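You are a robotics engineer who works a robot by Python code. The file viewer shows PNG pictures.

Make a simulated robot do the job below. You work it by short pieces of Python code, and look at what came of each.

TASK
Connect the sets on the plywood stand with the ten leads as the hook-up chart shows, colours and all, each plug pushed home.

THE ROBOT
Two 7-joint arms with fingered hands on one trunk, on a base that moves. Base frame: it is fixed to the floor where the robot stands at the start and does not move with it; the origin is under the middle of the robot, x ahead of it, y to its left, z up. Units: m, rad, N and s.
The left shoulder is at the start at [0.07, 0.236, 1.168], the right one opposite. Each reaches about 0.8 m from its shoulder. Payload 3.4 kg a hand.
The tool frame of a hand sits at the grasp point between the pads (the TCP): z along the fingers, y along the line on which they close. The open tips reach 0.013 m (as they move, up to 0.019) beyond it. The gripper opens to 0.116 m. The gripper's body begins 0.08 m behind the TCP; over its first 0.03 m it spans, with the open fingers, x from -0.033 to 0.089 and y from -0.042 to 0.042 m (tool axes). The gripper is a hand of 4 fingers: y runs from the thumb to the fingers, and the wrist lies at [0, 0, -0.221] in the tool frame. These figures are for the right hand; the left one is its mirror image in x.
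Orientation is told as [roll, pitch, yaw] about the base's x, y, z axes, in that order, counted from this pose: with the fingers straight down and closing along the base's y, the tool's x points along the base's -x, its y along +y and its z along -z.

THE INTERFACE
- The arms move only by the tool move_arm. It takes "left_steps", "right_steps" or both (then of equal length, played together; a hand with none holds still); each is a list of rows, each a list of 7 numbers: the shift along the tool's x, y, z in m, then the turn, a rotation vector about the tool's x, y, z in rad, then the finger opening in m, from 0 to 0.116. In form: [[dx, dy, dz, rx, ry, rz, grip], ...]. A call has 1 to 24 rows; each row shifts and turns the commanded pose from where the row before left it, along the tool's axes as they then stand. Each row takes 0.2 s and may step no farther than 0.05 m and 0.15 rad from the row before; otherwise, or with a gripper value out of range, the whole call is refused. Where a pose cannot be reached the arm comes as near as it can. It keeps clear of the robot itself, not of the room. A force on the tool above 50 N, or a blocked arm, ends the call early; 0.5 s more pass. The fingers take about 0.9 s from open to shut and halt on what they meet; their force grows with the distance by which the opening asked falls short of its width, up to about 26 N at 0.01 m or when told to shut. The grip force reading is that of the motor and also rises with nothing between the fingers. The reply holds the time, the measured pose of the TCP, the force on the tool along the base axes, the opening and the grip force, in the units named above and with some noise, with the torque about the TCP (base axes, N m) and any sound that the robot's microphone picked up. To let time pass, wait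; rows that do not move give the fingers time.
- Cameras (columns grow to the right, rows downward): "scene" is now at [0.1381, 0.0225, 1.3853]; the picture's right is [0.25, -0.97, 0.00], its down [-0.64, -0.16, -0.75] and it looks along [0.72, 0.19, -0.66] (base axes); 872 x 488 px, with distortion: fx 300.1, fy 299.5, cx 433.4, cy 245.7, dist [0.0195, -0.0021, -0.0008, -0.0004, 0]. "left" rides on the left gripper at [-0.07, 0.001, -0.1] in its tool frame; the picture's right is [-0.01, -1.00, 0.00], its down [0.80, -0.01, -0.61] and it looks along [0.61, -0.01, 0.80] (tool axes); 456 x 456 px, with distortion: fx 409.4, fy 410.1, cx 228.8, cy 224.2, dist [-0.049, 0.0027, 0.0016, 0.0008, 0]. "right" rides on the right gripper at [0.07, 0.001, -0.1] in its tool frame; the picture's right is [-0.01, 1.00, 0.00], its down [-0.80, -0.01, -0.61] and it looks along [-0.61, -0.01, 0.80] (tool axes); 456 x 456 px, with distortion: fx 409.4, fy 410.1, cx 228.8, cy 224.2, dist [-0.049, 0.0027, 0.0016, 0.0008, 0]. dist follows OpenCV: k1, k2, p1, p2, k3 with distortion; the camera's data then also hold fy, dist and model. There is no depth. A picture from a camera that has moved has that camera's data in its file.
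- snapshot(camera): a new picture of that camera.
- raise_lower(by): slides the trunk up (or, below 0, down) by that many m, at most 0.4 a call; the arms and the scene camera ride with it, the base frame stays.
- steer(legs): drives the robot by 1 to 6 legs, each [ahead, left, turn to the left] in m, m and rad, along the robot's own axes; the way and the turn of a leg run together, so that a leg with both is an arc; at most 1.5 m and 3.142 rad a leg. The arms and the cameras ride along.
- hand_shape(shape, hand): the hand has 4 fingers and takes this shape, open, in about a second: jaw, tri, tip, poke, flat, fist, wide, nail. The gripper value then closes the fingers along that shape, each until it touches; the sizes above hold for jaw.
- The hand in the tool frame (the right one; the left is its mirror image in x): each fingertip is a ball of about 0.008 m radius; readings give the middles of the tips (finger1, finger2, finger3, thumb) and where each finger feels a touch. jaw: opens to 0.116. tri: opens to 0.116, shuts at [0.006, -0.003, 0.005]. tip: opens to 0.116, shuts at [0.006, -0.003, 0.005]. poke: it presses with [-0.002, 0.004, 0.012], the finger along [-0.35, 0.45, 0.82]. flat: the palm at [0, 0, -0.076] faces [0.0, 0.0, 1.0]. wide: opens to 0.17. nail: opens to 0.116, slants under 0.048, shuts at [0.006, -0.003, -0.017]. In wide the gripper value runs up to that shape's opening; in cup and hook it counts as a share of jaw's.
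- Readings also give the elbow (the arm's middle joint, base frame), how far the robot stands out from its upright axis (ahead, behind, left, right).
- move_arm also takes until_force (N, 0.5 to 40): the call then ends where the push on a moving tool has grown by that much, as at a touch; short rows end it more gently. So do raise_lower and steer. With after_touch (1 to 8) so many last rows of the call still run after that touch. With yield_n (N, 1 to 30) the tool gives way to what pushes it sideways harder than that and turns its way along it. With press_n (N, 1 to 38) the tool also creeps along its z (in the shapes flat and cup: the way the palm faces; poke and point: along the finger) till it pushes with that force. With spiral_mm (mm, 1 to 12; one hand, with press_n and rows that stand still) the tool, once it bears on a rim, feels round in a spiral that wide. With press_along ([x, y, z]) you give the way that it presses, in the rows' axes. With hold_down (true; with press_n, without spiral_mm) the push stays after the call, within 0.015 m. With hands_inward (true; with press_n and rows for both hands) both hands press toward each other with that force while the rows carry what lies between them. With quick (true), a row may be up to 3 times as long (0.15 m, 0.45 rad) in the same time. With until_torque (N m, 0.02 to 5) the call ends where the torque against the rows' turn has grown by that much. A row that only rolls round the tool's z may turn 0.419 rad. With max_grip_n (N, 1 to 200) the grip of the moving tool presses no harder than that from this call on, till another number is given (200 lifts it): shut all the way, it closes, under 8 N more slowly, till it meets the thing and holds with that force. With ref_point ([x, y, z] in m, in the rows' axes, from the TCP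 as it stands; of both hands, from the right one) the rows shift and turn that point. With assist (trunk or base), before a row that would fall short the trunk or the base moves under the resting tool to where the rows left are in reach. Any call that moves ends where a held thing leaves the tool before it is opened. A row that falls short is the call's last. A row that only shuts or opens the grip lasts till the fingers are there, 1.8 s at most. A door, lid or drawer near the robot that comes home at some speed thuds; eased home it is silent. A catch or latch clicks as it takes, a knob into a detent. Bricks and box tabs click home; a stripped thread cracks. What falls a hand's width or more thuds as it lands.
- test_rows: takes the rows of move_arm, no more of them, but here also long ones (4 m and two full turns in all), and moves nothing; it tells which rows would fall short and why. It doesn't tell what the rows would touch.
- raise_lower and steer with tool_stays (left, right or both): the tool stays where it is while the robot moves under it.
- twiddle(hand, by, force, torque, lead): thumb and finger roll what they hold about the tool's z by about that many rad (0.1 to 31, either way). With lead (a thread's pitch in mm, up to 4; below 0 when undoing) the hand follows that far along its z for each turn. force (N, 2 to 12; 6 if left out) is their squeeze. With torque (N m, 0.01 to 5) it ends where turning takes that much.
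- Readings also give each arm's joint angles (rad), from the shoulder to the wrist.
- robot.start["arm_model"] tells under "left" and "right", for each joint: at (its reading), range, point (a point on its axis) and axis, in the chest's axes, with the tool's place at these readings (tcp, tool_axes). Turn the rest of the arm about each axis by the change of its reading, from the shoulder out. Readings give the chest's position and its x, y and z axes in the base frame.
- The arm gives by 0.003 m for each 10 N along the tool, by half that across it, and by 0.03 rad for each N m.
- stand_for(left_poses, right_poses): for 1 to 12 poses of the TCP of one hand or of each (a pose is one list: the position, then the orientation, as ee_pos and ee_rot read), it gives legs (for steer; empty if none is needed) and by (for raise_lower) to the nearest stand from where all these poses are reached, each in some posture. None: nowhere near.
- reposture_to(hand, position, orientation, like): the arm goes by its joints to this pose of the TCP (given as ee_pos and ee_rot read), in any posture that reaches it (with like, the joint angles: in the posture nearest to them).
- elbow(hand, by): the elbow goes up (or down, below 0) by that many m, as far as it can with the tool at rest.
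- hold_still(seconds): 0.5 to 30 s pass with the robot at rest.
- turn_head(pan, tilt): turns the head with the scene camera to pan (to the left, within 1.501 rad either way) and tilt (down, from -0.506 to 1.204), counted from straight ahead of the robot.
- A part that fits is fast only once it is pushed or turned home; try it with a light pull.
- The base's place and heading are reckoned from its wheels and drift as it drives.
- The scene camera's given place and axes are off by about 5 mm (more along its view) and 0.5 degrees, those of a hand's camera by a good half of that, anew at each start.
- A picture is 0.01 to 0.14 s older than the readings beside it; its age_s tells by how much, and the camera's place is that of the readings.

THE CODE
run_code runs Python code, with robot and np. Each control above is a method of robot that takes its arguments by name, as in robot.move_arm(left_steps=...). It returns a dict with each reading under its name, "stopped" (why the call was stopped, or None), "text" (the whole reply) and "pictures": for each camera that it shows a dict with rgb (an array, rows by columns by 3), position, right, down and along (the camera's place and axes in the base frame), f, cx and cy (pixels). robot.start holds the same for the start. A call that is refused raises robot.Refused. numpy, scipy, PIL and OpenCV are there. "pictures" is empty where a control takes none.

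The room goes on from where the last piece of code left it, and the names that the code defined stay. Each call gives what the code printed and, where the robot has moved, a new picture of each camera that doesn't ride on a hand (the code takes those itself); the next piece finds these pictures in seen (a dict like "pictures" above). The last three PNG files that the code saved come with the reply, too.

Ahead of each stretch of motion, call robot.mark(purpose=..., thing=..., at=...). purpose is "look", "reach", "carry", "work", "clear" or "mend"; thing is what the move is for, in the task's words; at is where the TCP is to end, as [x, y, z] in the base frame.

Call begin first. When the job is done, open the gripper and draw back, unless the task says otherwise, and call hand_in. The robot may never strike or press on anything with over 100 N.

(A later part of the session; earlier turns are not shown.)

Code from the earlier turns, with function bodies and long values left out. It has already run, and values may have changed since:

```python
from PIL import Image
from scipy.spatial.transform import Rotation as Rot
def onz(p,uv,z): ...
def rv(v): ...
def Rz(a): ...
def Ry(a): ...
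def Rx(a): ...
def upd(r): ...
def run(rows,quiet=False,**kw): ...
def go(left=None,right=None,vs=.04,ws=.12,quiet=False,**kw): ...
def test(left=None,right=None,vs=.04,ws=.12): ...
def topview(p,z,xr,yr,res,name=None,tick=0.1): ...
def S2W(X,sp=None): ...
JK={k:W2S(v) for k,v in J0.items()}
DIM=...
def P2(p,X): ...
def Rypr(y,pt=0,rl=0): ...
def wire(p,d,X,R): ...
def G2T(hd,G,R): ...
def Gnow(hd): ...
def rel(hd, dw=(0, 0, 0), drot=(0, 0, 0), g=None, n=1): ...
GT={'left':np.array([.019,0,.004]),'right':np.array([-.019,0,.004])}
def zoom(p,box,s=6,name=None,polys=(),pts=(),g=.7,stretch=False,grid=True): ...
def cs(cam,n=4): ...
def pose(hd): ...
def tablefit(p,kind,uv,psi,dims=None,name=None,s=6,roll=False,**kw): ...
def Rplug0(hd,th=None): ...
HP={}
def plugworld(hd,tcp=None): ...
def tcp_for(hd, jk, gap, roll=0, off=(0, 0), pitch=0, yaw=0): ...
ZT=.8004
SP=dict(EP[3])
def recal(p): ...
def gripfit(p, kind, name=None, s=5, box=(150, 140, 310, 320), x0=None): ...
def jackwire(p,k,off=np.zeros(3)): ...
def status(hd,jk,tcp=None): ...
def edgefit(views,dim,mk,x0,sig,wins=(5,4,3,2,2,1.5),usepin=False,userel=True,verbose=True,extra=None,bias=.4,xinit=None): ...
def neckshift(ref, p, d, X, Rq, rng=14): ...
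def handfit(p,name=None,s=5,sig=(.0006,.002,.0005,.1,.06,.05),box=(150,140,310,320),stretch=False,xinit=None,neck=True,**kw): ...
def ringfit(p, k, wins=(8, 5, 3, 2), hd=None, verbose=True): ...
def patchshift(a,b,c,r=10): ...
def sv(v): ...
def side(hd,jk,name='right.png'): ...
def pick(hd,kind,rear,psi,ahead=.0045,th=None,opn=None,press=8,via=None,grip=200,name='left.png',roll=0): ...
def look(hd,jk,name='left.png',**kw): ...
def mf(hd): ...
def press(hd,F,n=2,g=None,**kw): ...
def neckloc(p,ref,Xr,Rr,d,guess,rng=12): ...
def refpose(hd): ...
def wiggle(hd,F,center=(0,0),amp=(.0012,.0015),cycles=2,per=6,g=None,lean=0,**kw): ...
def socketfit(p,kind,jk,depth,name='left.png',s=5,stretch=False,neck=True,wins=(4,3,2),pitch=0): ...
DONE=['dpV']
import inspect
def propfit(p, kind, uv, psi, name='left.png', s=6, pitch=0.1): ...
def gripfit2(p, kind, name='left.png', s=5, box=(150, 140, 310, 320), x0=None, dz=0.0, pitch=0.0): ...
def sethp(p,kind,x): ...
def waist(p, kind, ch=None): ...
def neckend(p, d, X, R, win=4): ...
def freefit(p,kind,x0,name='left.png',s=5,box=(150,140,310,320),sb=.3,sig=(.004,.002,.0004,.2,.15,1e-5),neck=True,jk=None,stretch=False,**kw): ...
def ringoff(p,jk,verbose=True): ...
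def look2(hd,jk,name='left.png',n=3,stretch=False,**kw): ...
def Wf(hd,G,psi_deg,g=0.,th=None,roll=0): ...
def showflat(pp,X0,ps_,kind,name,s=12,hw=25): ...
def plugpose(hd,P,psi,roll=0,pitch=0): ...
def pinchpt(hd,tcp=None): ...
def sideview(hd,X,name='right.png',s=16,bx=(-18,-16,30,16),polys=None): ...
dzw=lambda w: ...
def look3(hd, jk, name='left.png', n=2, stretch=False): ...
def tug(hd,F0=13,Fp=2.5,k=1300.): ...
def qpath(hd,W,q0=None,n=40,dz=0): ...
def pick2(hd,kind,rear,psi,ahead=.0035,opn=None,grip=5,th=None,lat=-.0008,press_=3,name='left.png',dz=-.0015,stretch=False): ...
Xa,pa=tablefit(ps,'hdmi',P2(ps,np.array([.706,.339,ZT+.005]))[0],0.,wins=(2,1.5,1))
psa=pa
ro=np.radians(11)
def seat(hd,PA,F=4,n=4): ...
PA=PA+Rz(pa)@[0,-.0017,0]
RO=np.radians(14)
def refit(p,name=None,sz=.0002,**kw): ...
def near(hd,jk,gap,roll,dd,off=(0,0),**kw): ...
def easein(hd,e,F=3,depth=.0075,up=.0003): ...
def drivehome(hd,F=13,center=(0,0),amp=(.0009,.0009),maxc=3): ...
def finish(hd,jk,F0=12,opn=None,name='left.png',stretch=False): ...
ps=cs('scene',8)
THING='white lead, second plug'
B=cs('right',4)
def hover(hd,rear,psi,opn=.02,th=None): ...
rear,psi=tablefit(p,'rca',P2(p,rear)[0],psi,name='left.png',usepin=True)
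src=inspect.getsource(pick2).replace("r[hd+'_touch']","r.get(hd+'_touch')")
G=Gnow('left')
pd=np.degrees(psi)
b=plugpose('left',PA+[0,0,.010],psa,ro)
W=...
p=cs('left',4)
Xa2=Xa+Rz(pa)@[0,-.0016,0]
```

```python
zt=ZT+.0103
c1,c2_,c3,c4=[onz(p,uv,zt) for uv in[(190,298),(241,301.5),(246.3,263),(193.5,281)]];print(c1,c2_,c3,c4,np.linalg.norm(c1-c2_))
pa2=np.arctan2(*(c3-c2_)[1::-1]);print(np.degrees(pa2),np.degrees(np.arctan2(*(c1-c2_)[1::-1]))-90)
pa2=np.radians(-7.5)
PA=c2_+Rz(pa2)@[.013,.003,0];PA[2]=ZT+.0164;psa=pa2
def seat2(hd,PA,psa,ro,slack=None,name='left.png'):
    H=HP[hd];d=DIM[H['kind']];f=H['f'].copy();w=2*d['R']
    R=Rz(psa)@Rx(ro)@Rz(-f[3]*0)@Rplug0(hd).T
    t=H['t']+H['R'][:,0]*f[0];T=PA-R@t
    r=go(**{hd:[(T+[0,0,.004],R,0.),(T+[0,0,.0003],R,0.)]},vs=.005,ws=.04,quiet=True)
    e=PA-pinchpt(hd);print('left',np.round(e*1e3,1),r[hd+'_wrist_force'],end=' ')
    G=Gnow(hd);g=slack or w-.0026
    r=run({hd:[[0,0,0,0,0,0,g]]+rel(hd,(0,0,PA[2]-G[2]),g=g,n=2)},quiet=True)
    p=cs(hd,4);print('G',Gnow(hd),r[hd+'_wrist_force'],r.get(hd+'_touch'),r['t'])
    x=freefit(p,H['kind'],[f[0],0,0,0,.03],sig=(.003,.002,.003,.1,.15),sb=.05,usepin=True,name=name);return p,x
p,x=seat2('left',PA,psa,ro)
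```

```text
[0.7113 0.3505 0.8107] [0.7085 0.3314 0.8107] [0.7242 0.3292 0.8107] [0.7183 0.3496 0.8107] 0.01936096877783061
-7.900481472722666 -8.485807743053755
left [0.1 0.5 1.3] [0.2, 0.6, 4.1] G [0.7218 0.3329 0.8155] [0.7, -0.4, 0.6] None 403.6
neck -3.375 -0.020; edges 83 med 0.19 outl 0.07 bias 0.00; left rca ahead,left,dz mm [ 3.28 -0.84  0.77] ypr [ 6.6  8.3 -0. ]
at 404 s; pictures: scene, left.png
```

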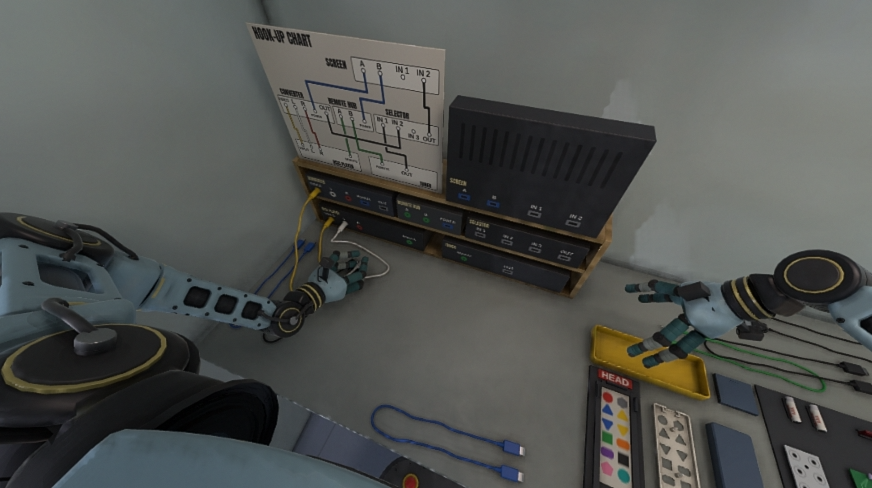

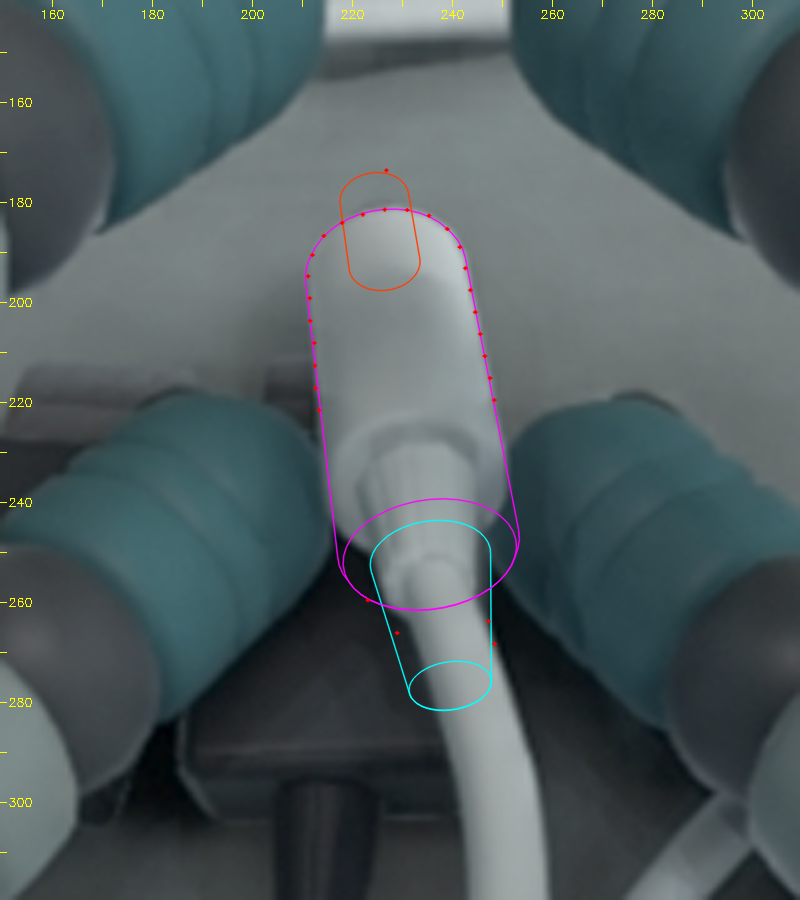

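```python
p=cs('left',6)
x=freefit(p,'rca',[.003,-.0005,.006,np.radians(6),np.radians(26)],sig=(.003,.002,.004,.1,.15),sb=.05,usepin=False,name='left.png')
sethp(p,'rca',x);Xp,Rw,tip=plugworld('left',p['tcp']);print(Xp,tip,np.degrees(Rot.from_matrix(Rw).as_euler('ZYX')),'front centre',Xp+Rw[:,0]*.0287)
B=cs('right',8);c=P2(B,PA)[0]
im=zoom(B,(c[0]-30,c[1]-18,c[0]+60,c[1]+25),12,None,wire(B,DIM['rca'],Xp,Rw)[:3],grid=False);Image.fromarray(np.ascontiguousarray(im[::-1,::-1])).save('right.png')
```

```text
neck -0.5 0.030; edges 75 med 0.17 outl 0.01 bias -0.00; left rca ahead,left,dz mm [ 1.32 -0.12  5.29] ypr [ 4.3 21.2 -0. ]
[0.7204 0.3318 0.8211] [0.7554 0.3323 0.8085] [ 0.8014 19.8039 11.6755] front centre [0.7474 0.3322 0.8114]
at 411 s; pictures: left.png, right.png
```

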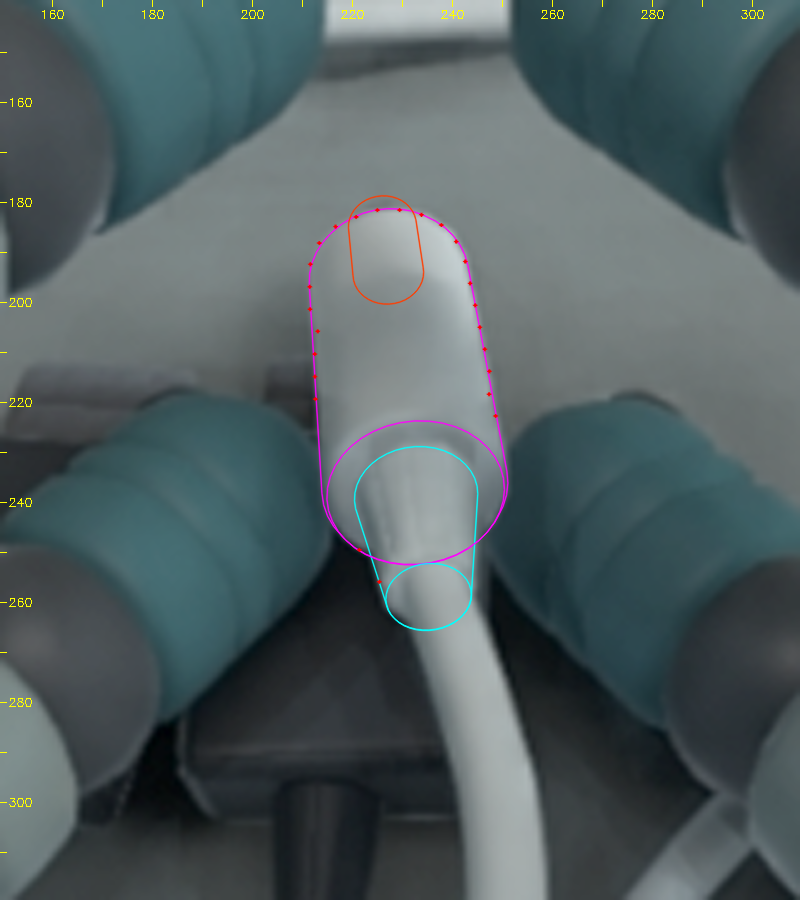

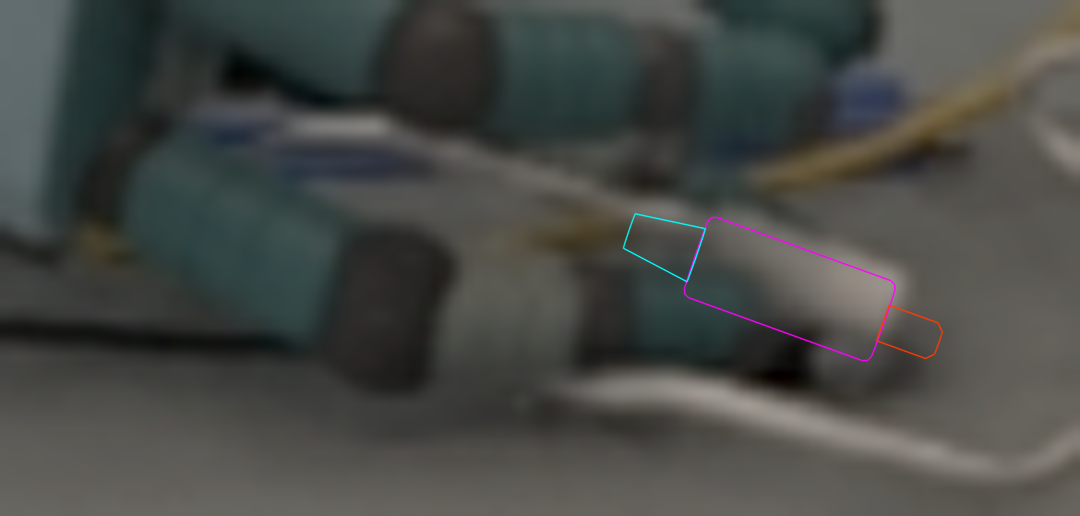

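```python
def lineup(hd,p,x,ahead=.004,pitch=np.radians(5),g=.0135,dz=0.):
    # hand pose that has the free plug centred and straight, at the given pitch in the hand
    o,R=p['tcp'];Q=Rplug0(hd);Rq=Rypr(x[3],x[4]);P=o+R@(GT[hd]+Q@(np.array([0,x[1],x[2]])+Rq[:,0]*(ahead-x[0])))
    Rn=R@Q@Rq@Ry(-pitch)@Q.T;P=P-Rn@Q@[0,0,dz]
    return go(**{hd:[(G2T(hd,P,Rn),Rn,g)]},vs=.004,ws=.06,quiet=True)
r=lineup('left',p,x,pitch=np.radians(7))
p=cs('left',4);x=freefit(p,'rca',[.004,0,0,0,np.radians(7)],sig=(.003,.002,.004,.1,.15),sb=.05,usepin=False,name='left.png');print(r.get('left_touch'),r['t'])
```

```text
neck -1.75 -0.082; edges 112 med 0.26 outl 0.04 bias 0.01; left rca ahead,left,dz mm [ 5.83 -0.56  1.84] ypr [ 1.   9.4 -0. ]
None 416.4
at 416 s; pictures: scene, left.png
```

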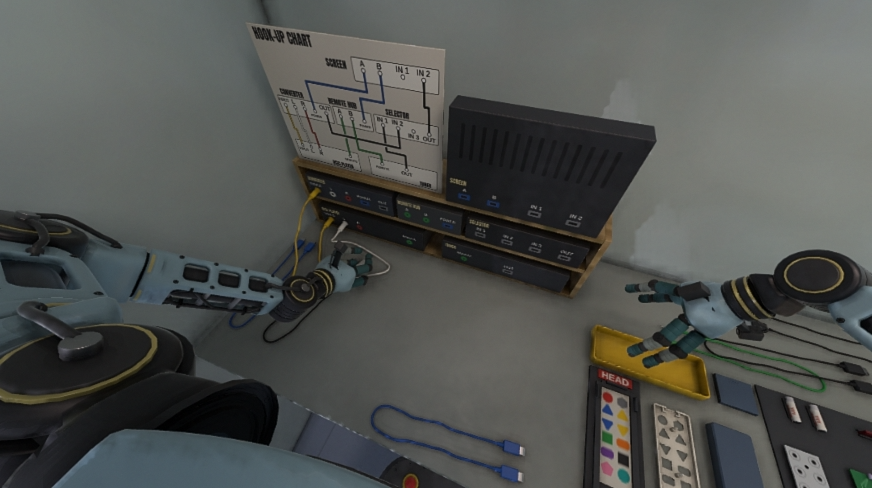

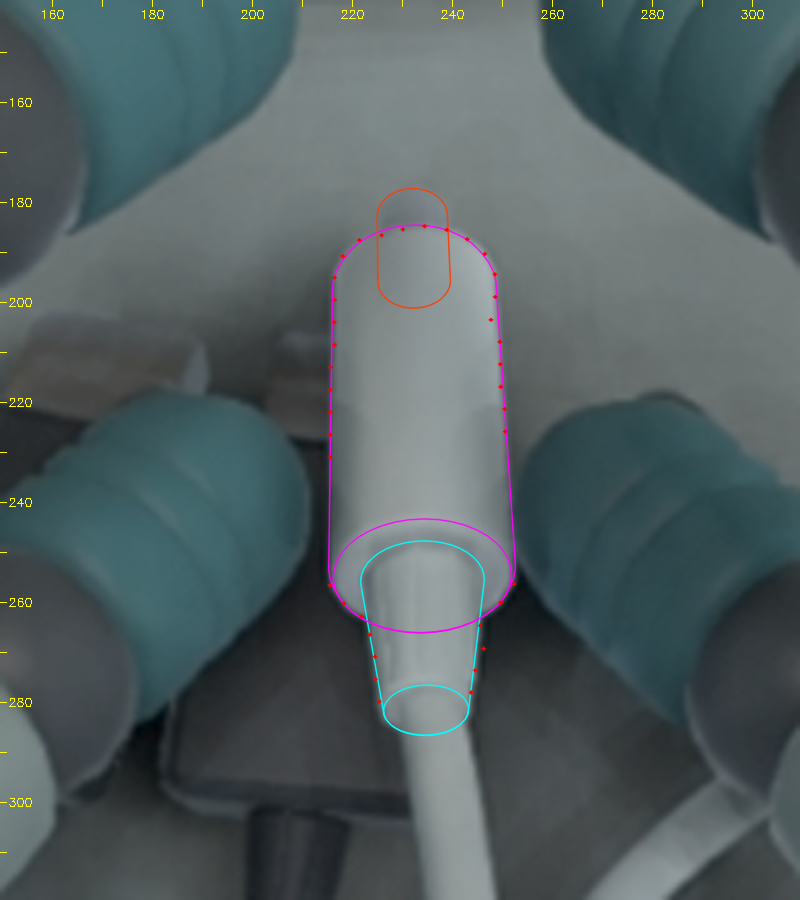

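```python
o,R=pose('left');Q=Rplug0('left')
r=run({'left':rel('left',R@Q@[-.0012,-.0003,.0013],g=.0135)+[[0,0,0,0,0,0,0.]]*2},max_grip_n=10,quiet=True)
p=cs('left',4);print(r.get('left_touch'),r['left_fingertips'][1:3],'waist %.1f'%waist(p,'rca')[0],np.round(Q.T@R.T@(p['tcp'][0]-o)*1e3,1))
x=freefit(p,'rca',[.0045,0,.0002,0,.16],sig=(.003,.002,.003,.1,.15),sb=.05)
```

```text
[None, [0.0179, 0.0055, 0.0055], [0.0189, -0.0057, 0.0055], None] [[0.0185, 0.0116, 0.0054], [0.0192, -0.0118, 0.0044]] waist 28.3 [-1.6 -0.4  0.9]
neck -3.75 0.055; edges 86 med 0.38 outl 0.03 bias 0.01; left rca ahead,left,dz mm [ 6.18 -0.24  1.95] ypr [-0. 12.  0.]
at 418 s; pictures: scene, left.png
```

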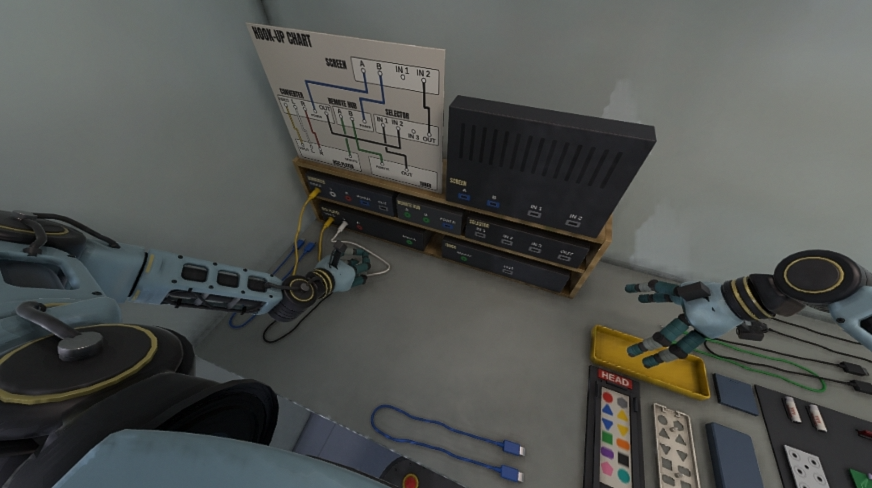

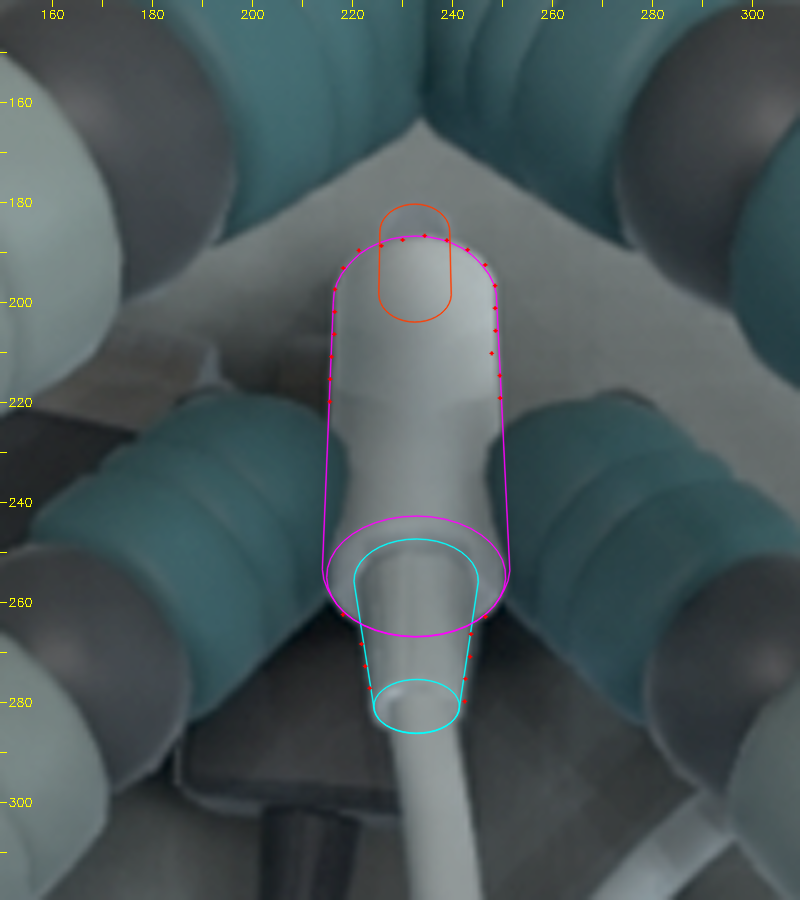

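```python
x=np.array([.0056,-.0002,.001,0,np.radians(10.3),0]);sethp(p,'rca',x)
pt,Rt=tcp_for('left','cvL',.007,roll=RO)
robot.mark(purpose='carry',thing=THING+' to converter L',at=pt.tolist())
o,R=pose('left')
W=[(o+[-.005,.0,.035],R,0.),(pt+sv([-.045,-.04,0.]),Rt,0.),(pt+sv([-.015,-.004,.002]),Rt,0.),(pt,Rt,0.)]
r=go(left=W,vs=.025,ws=.08)
p=cs('left',3);x=refit(p,'a.png');p,e,dd=look3('left','cvL');side('left','cvL')
```

```text
t=420.2 stopped=None
 l p=[0.7831, 0.4462, 0.9549] e=[1.064, -1.289, -0.972] F=[-0.4, 0.8, -0.8] gap=0.0033 gf=10.2 elb=[0.3529, 0.438, 1.2062] q=[1.02, 1.61, -1.82, 1.76, -1.23, -0.72, -2.17]
 r p=[0.7896, -0.2618, 0.9218] e=[0.002, -0.523, 1.657] F=[0.6, -0.7, 0.6] gap=0.1159 gf=0.1 elb=[0.5247, -0.5075, 1.1646] q=[1.25, 0.91, -1.44, 1.46, 1.89, -1.22, -2.8]
  >> left_touch: [-, [0.0181, 0.0062, 0.004], [0.0188, -0.0063, 0.0055], -] | left joints allow a turn about the tool's z of: [0.698, -5.061]
neck -0.375 -0.026; edges 85 med 0.19 outl 0.05 bias -0.04; left rca ahead,left,dz mm [ 5.65 -0.2   1.  ] ypr [-0.3  9.5  0. ]
waist 27.2; tip-jack mm (in,left,up) [-4.86 -1.59  1.77] ypr [-0.7 -0.4 14.2]
ring shift px [ 0.36 -1.61] n 34 med 0.13
  by ring [-5.42 -1.36  1.44]  if touching: up=-3.07
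at 420 s; pictures: scene, a.png, left.png, right.png
```

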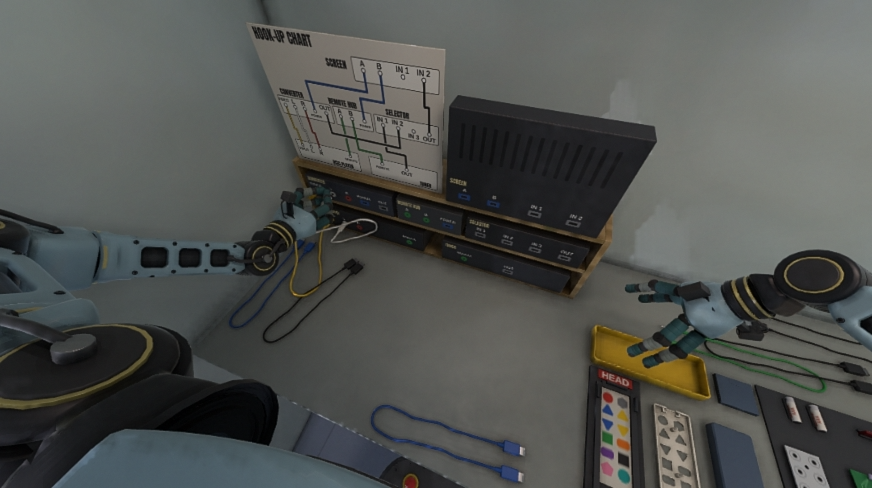

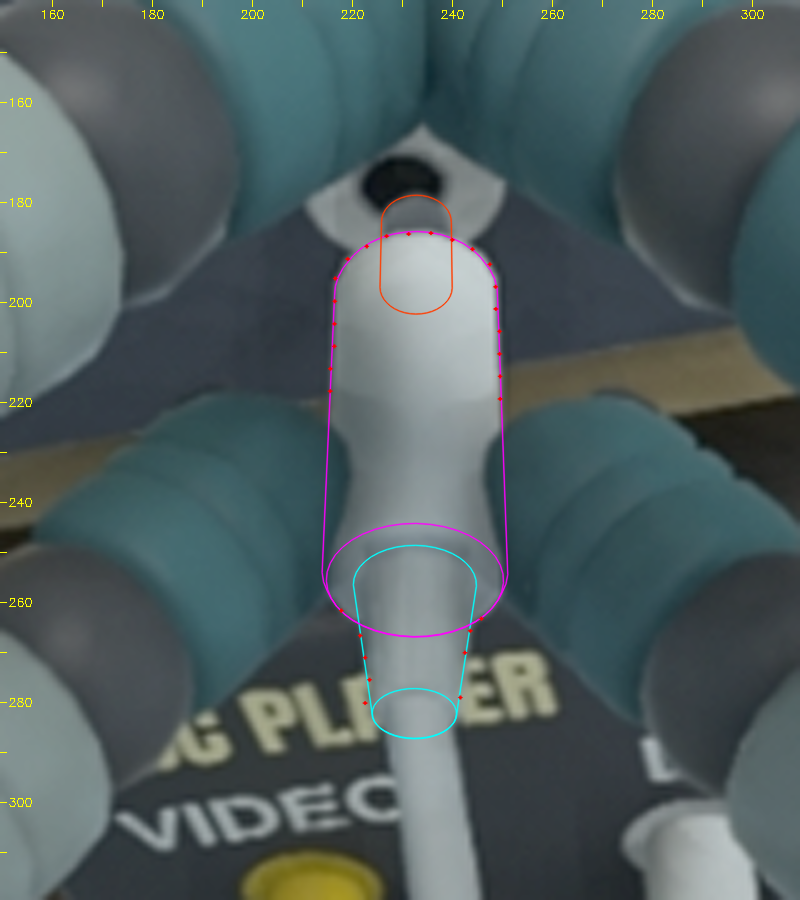

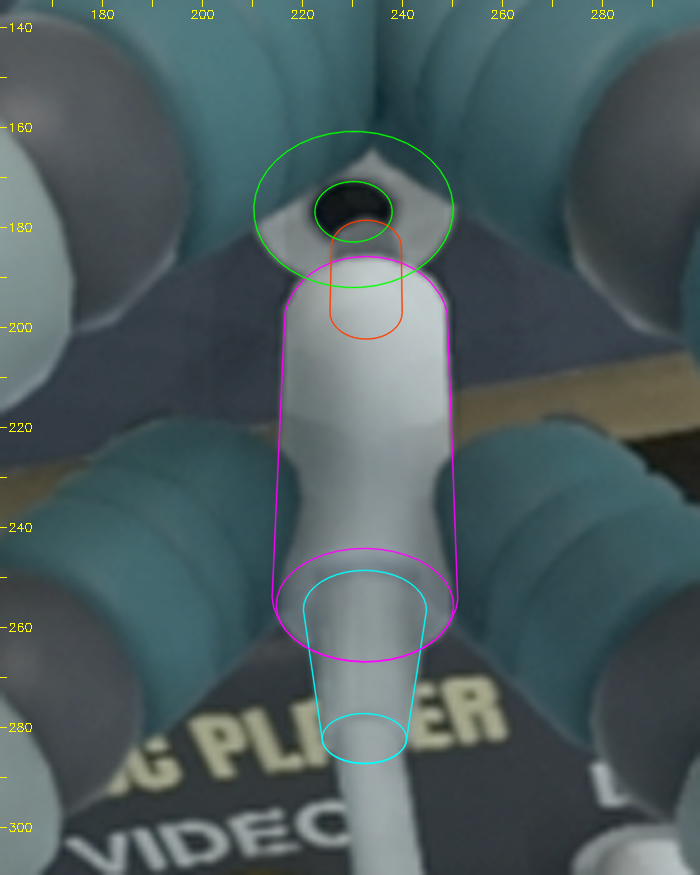

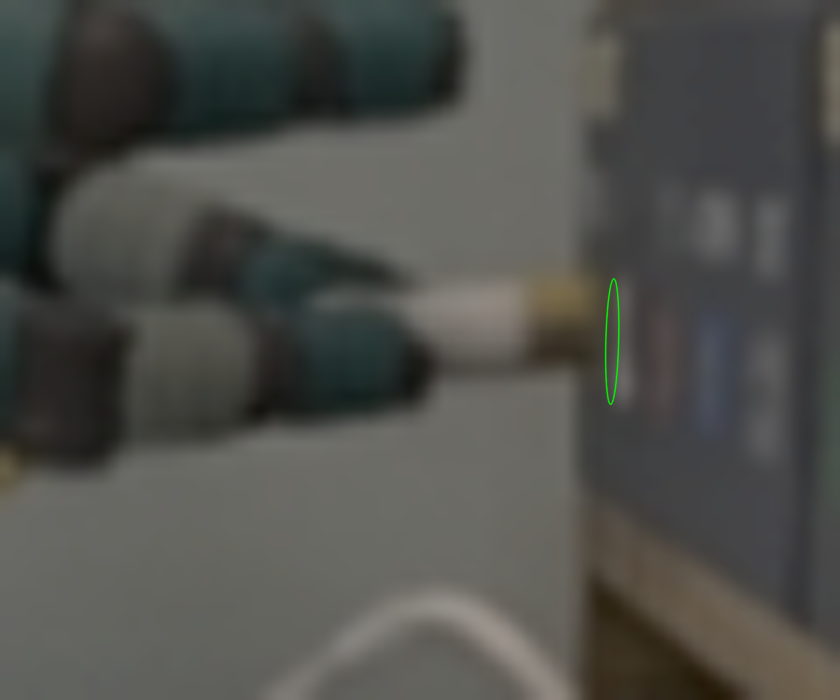

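```python
robot.mark(purpose='work',thing=THING+' into converter L',at=tcp_for('left','cvL',-.0085,roll=RO)[0].tolist())
r=near('left','cvL',.002,RO,dd*.6,off=(0,-.0003))
p,e,dd=look3('left','cvL',name='a.png')
r=easein('left',e*[1,.6,.8],up=0)
p,e,dd=look3('left','cvL')
```

```text
waist 27.3; tip-jack mm (in,left,up) [-3.34  1.59 -2.17] ypr [ 0.3 -0.3 14.1]
ring shift px [0.07 3.06] n 31 med 0.20
  by ring [-2.29  1.47 -1.5 ]  if touching: up=-3.35
t=423.1 stopped=stopped in row 6 (left hand): the force on the tool changed by as much as was asked; the commanded pose now lies on the row's line, as far along as the tool got
 l p=[0.7901, 0.4461, 0.9546] e=[1.056, -1.288, -0.946] F=[-1.2, 0.2, 0.0] gap=0.0033 gf=10.1 elb=[0.354, 0.4394, 1.2] q=[1.02, 1.59, -1.81, 1.75, -1.19, -0.71, -2.2]
 r p=[0.7896, -0.2619, 0.9217] e=[0.002, -0.523, 1.657] F=[0.7, 0.3, -0.5] gap=0.1159 gf=0.1 elb=[0.5247, -0.5075, 1.1646] q=[1.25, 0.91, -1.44, 1.45, 1.89, -1.22, -2.8]
  >> left_touch: [-, [0.0178, 0.0059, 0.0051], [0.0191, -0.0063, 0.0047], -] | left joints allow a turn about the tool's z of: [0.698, -5.061] | stopped in row 6 (left hand): the force on the tool changed by as much as was asked; the commanded pose now lies on the row's line, as far along as the tool got
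waist 27.4; tip-jack mm (in,left,up) [ 0.76 -0.44  1.09] ypr [ 0.2 -0.2 14.2]
ring shift px [0.73 0.98] n 52 med 0.50
  by ring [ 1.12 -0.2   1.34]  if touching: up=2.31
at 423 s; pictures: scene, a.png, left.png
```

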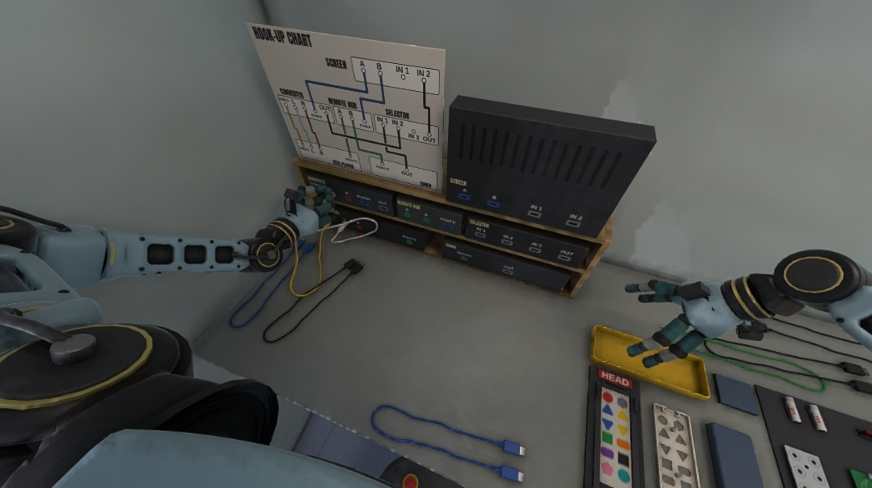

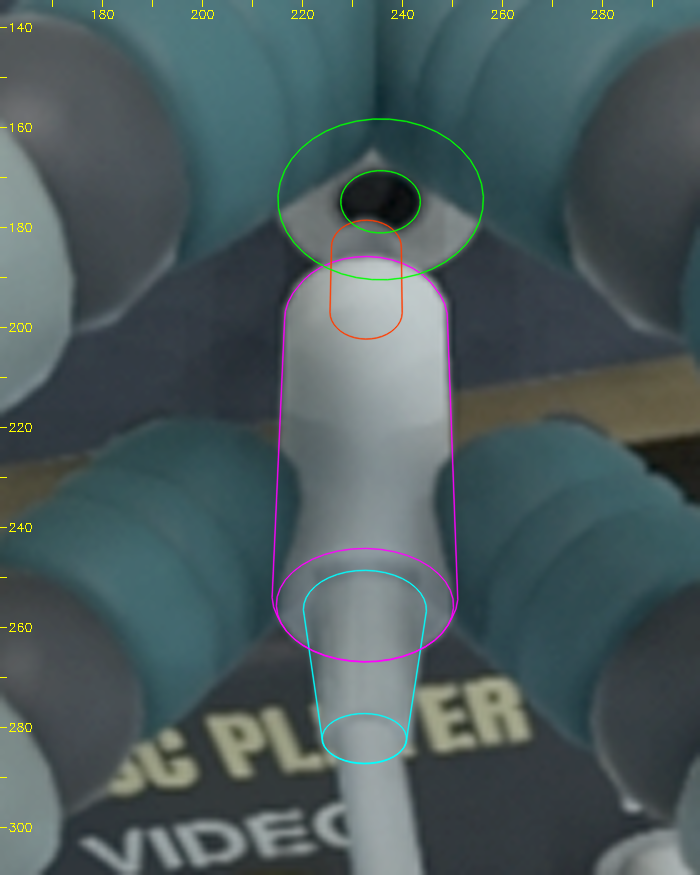

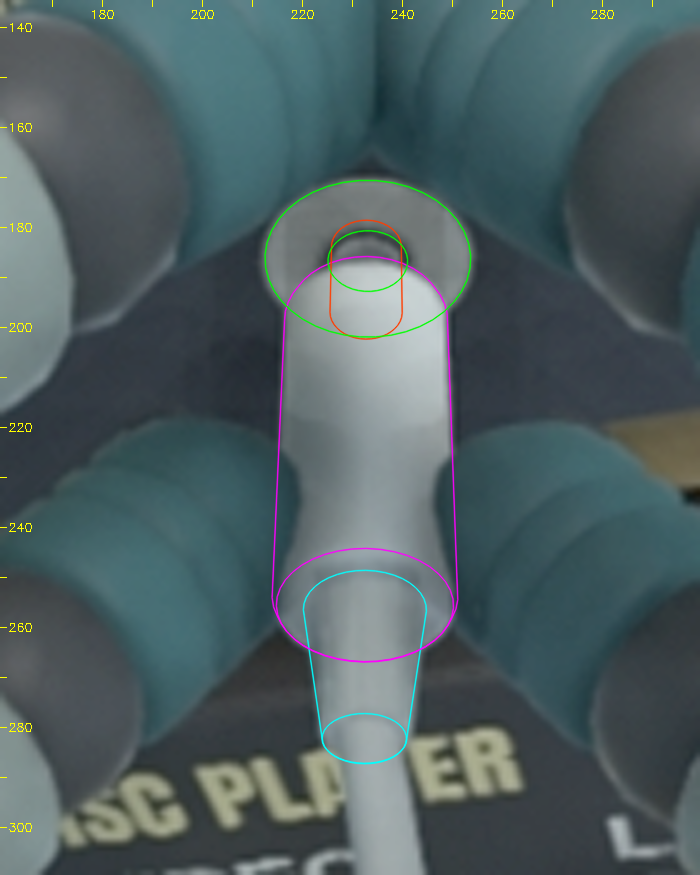

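```python
r=run({'left':rel('left',sv([0,.0001,-.0005]),g=0.)},max_grip_n=200,quiet=True)
r=wiggle('left',11,amp=(.001,.001),cycles=1,quiet=True);print(r['left_wrist_force'])
p,e,dd=look3('left','cvL',name='a.png')
if e[0]>.003 and 15<waist(p,'rca')[0]<29:
    r=drivehome('left',13,center=(-e[1]*.5,-e[2]*.4),maxc=3)
    p,e,dd=look3('left','cvL')
```

```text
[-9.2, -0.4, -0.6]
waist 24.6; tip-jack mm (in,left,up) [ 4.29  0.48 -1.08] ypr [ 0.3  0.1 14.2]
ring shift px [0.57 3.14] n 66 med 0.26
  by ring [ 5.38  0.56 -0.42]  if touching: up=4.35
427.3 [-12.2, -2.5, -1.2] [-25.8 207.6 935.9] None None
428.8 [-10.2, -1.8, 0.3] [-22.  207.9 935.5] snap None
waist 24.7; tip-jack mm (in,left,up) [ 9.38  0.45 -0.03] ypr [ 0.3  0.2 14.2]
ring shift px [0.09 1.06] n 70 med 0.27
  by ring [9.74 0.44 0.17]  if touching: up=9.31
at 429 s; pictures: scene, a.png, left.png
```

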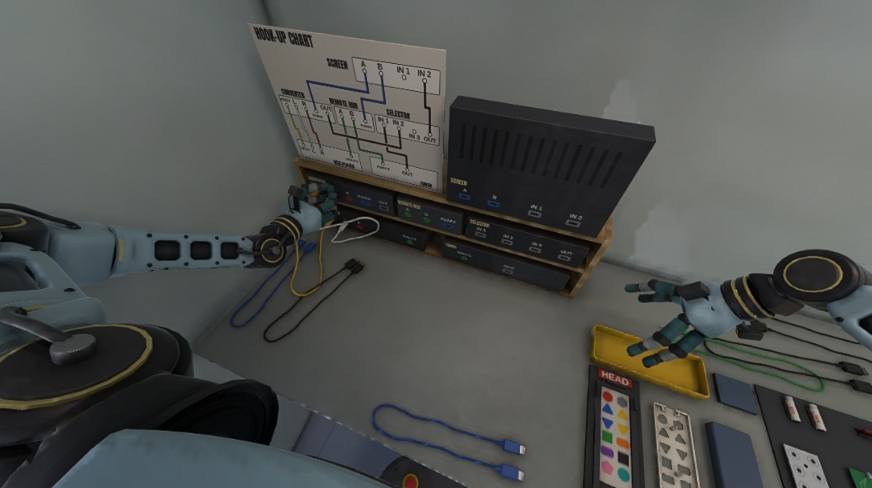

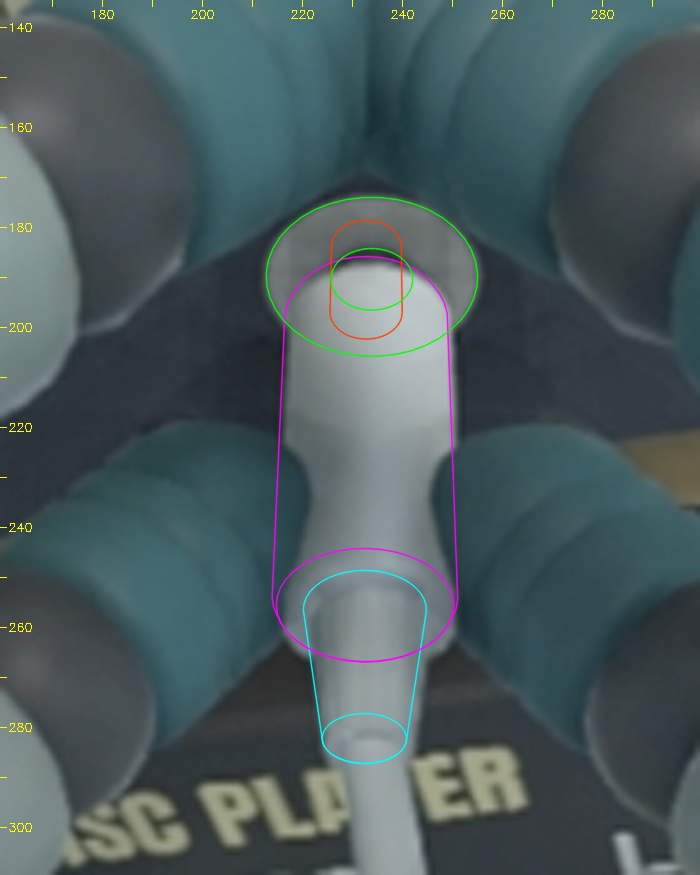

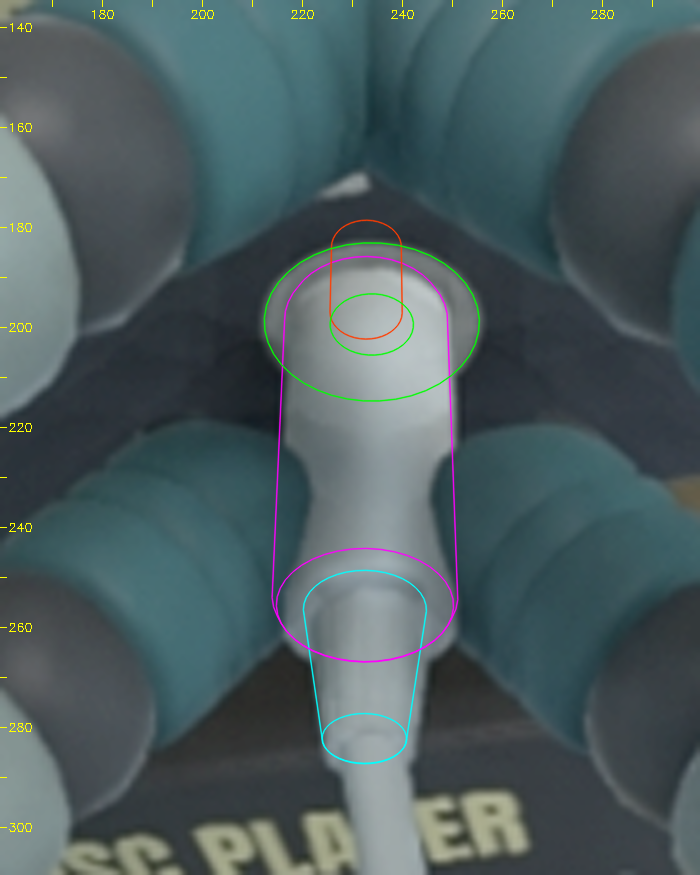

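```python
p=finish('left','cvL',10.5);DONE.append('cvL')
```

```text
pull (in,left,up) N [3.1 1.  0.4] None
None 431.7
edges 133 med 0.24 outl 0.05 bias 0.11; ring [ 0.2734 -4.01  ] DEPTH 8.83 of 8.5 yaw 0.4 pitch -1.2
  G from rear face (ahead,left,up) mm [3.34 0.07 1.36]  G from socket axis [-25.04   0.06   0.84]
at 432 s; pictures: scene, left.png
```

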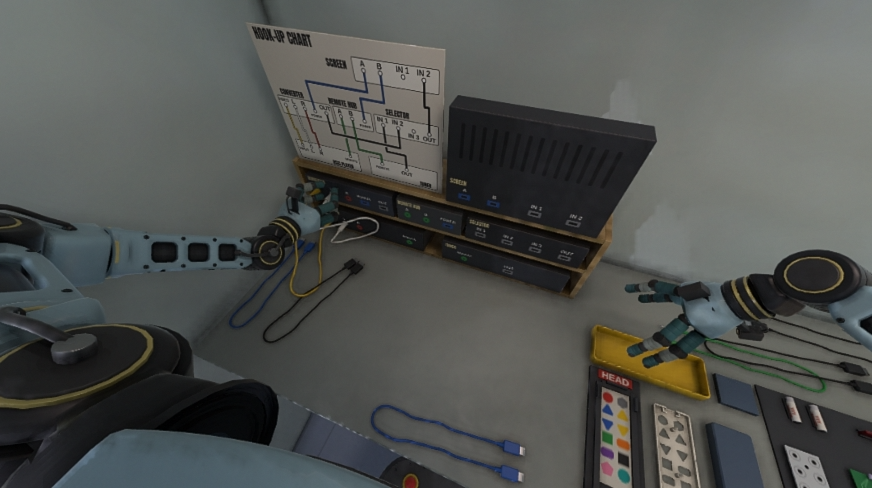

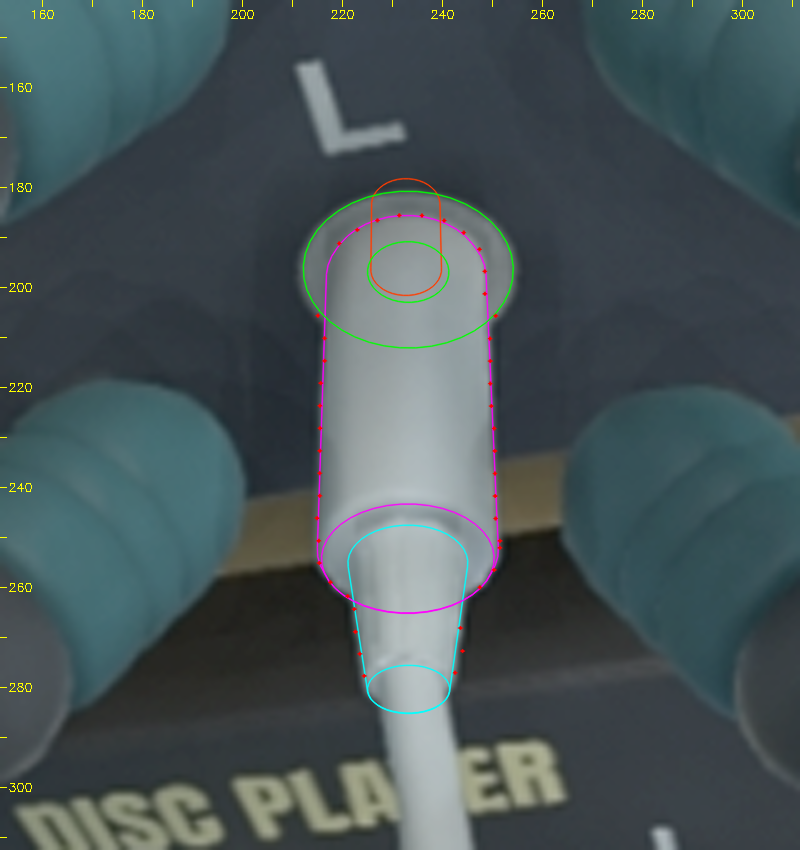

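```python
G=Gnow('left')
r=go(left=[Wf('left',G+sv([-.02,0,.035]),4,.02,80,12),Wf('left',[.70,.42,1.0],0,.02,74,3),Wf('left',[.62,.33,.99],-10,.02)],vs=.035,quiet=True)
psL=cs('scene',8)
robot.mark(purpose='look',thing='red, green and black leads at the right end of the table',at=pose('right')[0].tolist())
r=upd(robot.turn_head(pan=-.95,tilt=.85))
ps=cs('scene',12);zoom(ps,(0,0,872,488),2,'scene.png');topview(ps,ZT+.003,(.40,1.10),(-1.0,-.10),.0008,'top.png',tick=.05)
c=P2(psL,S2W(JK['dpR']))[0];zoom(psL,(c[0]-70,c[1]-50,c[0]+60,c[1]+50),7,'a.png');
```

```text
at 436 s; pictures: scene, scene.png, top.png, a.png
```

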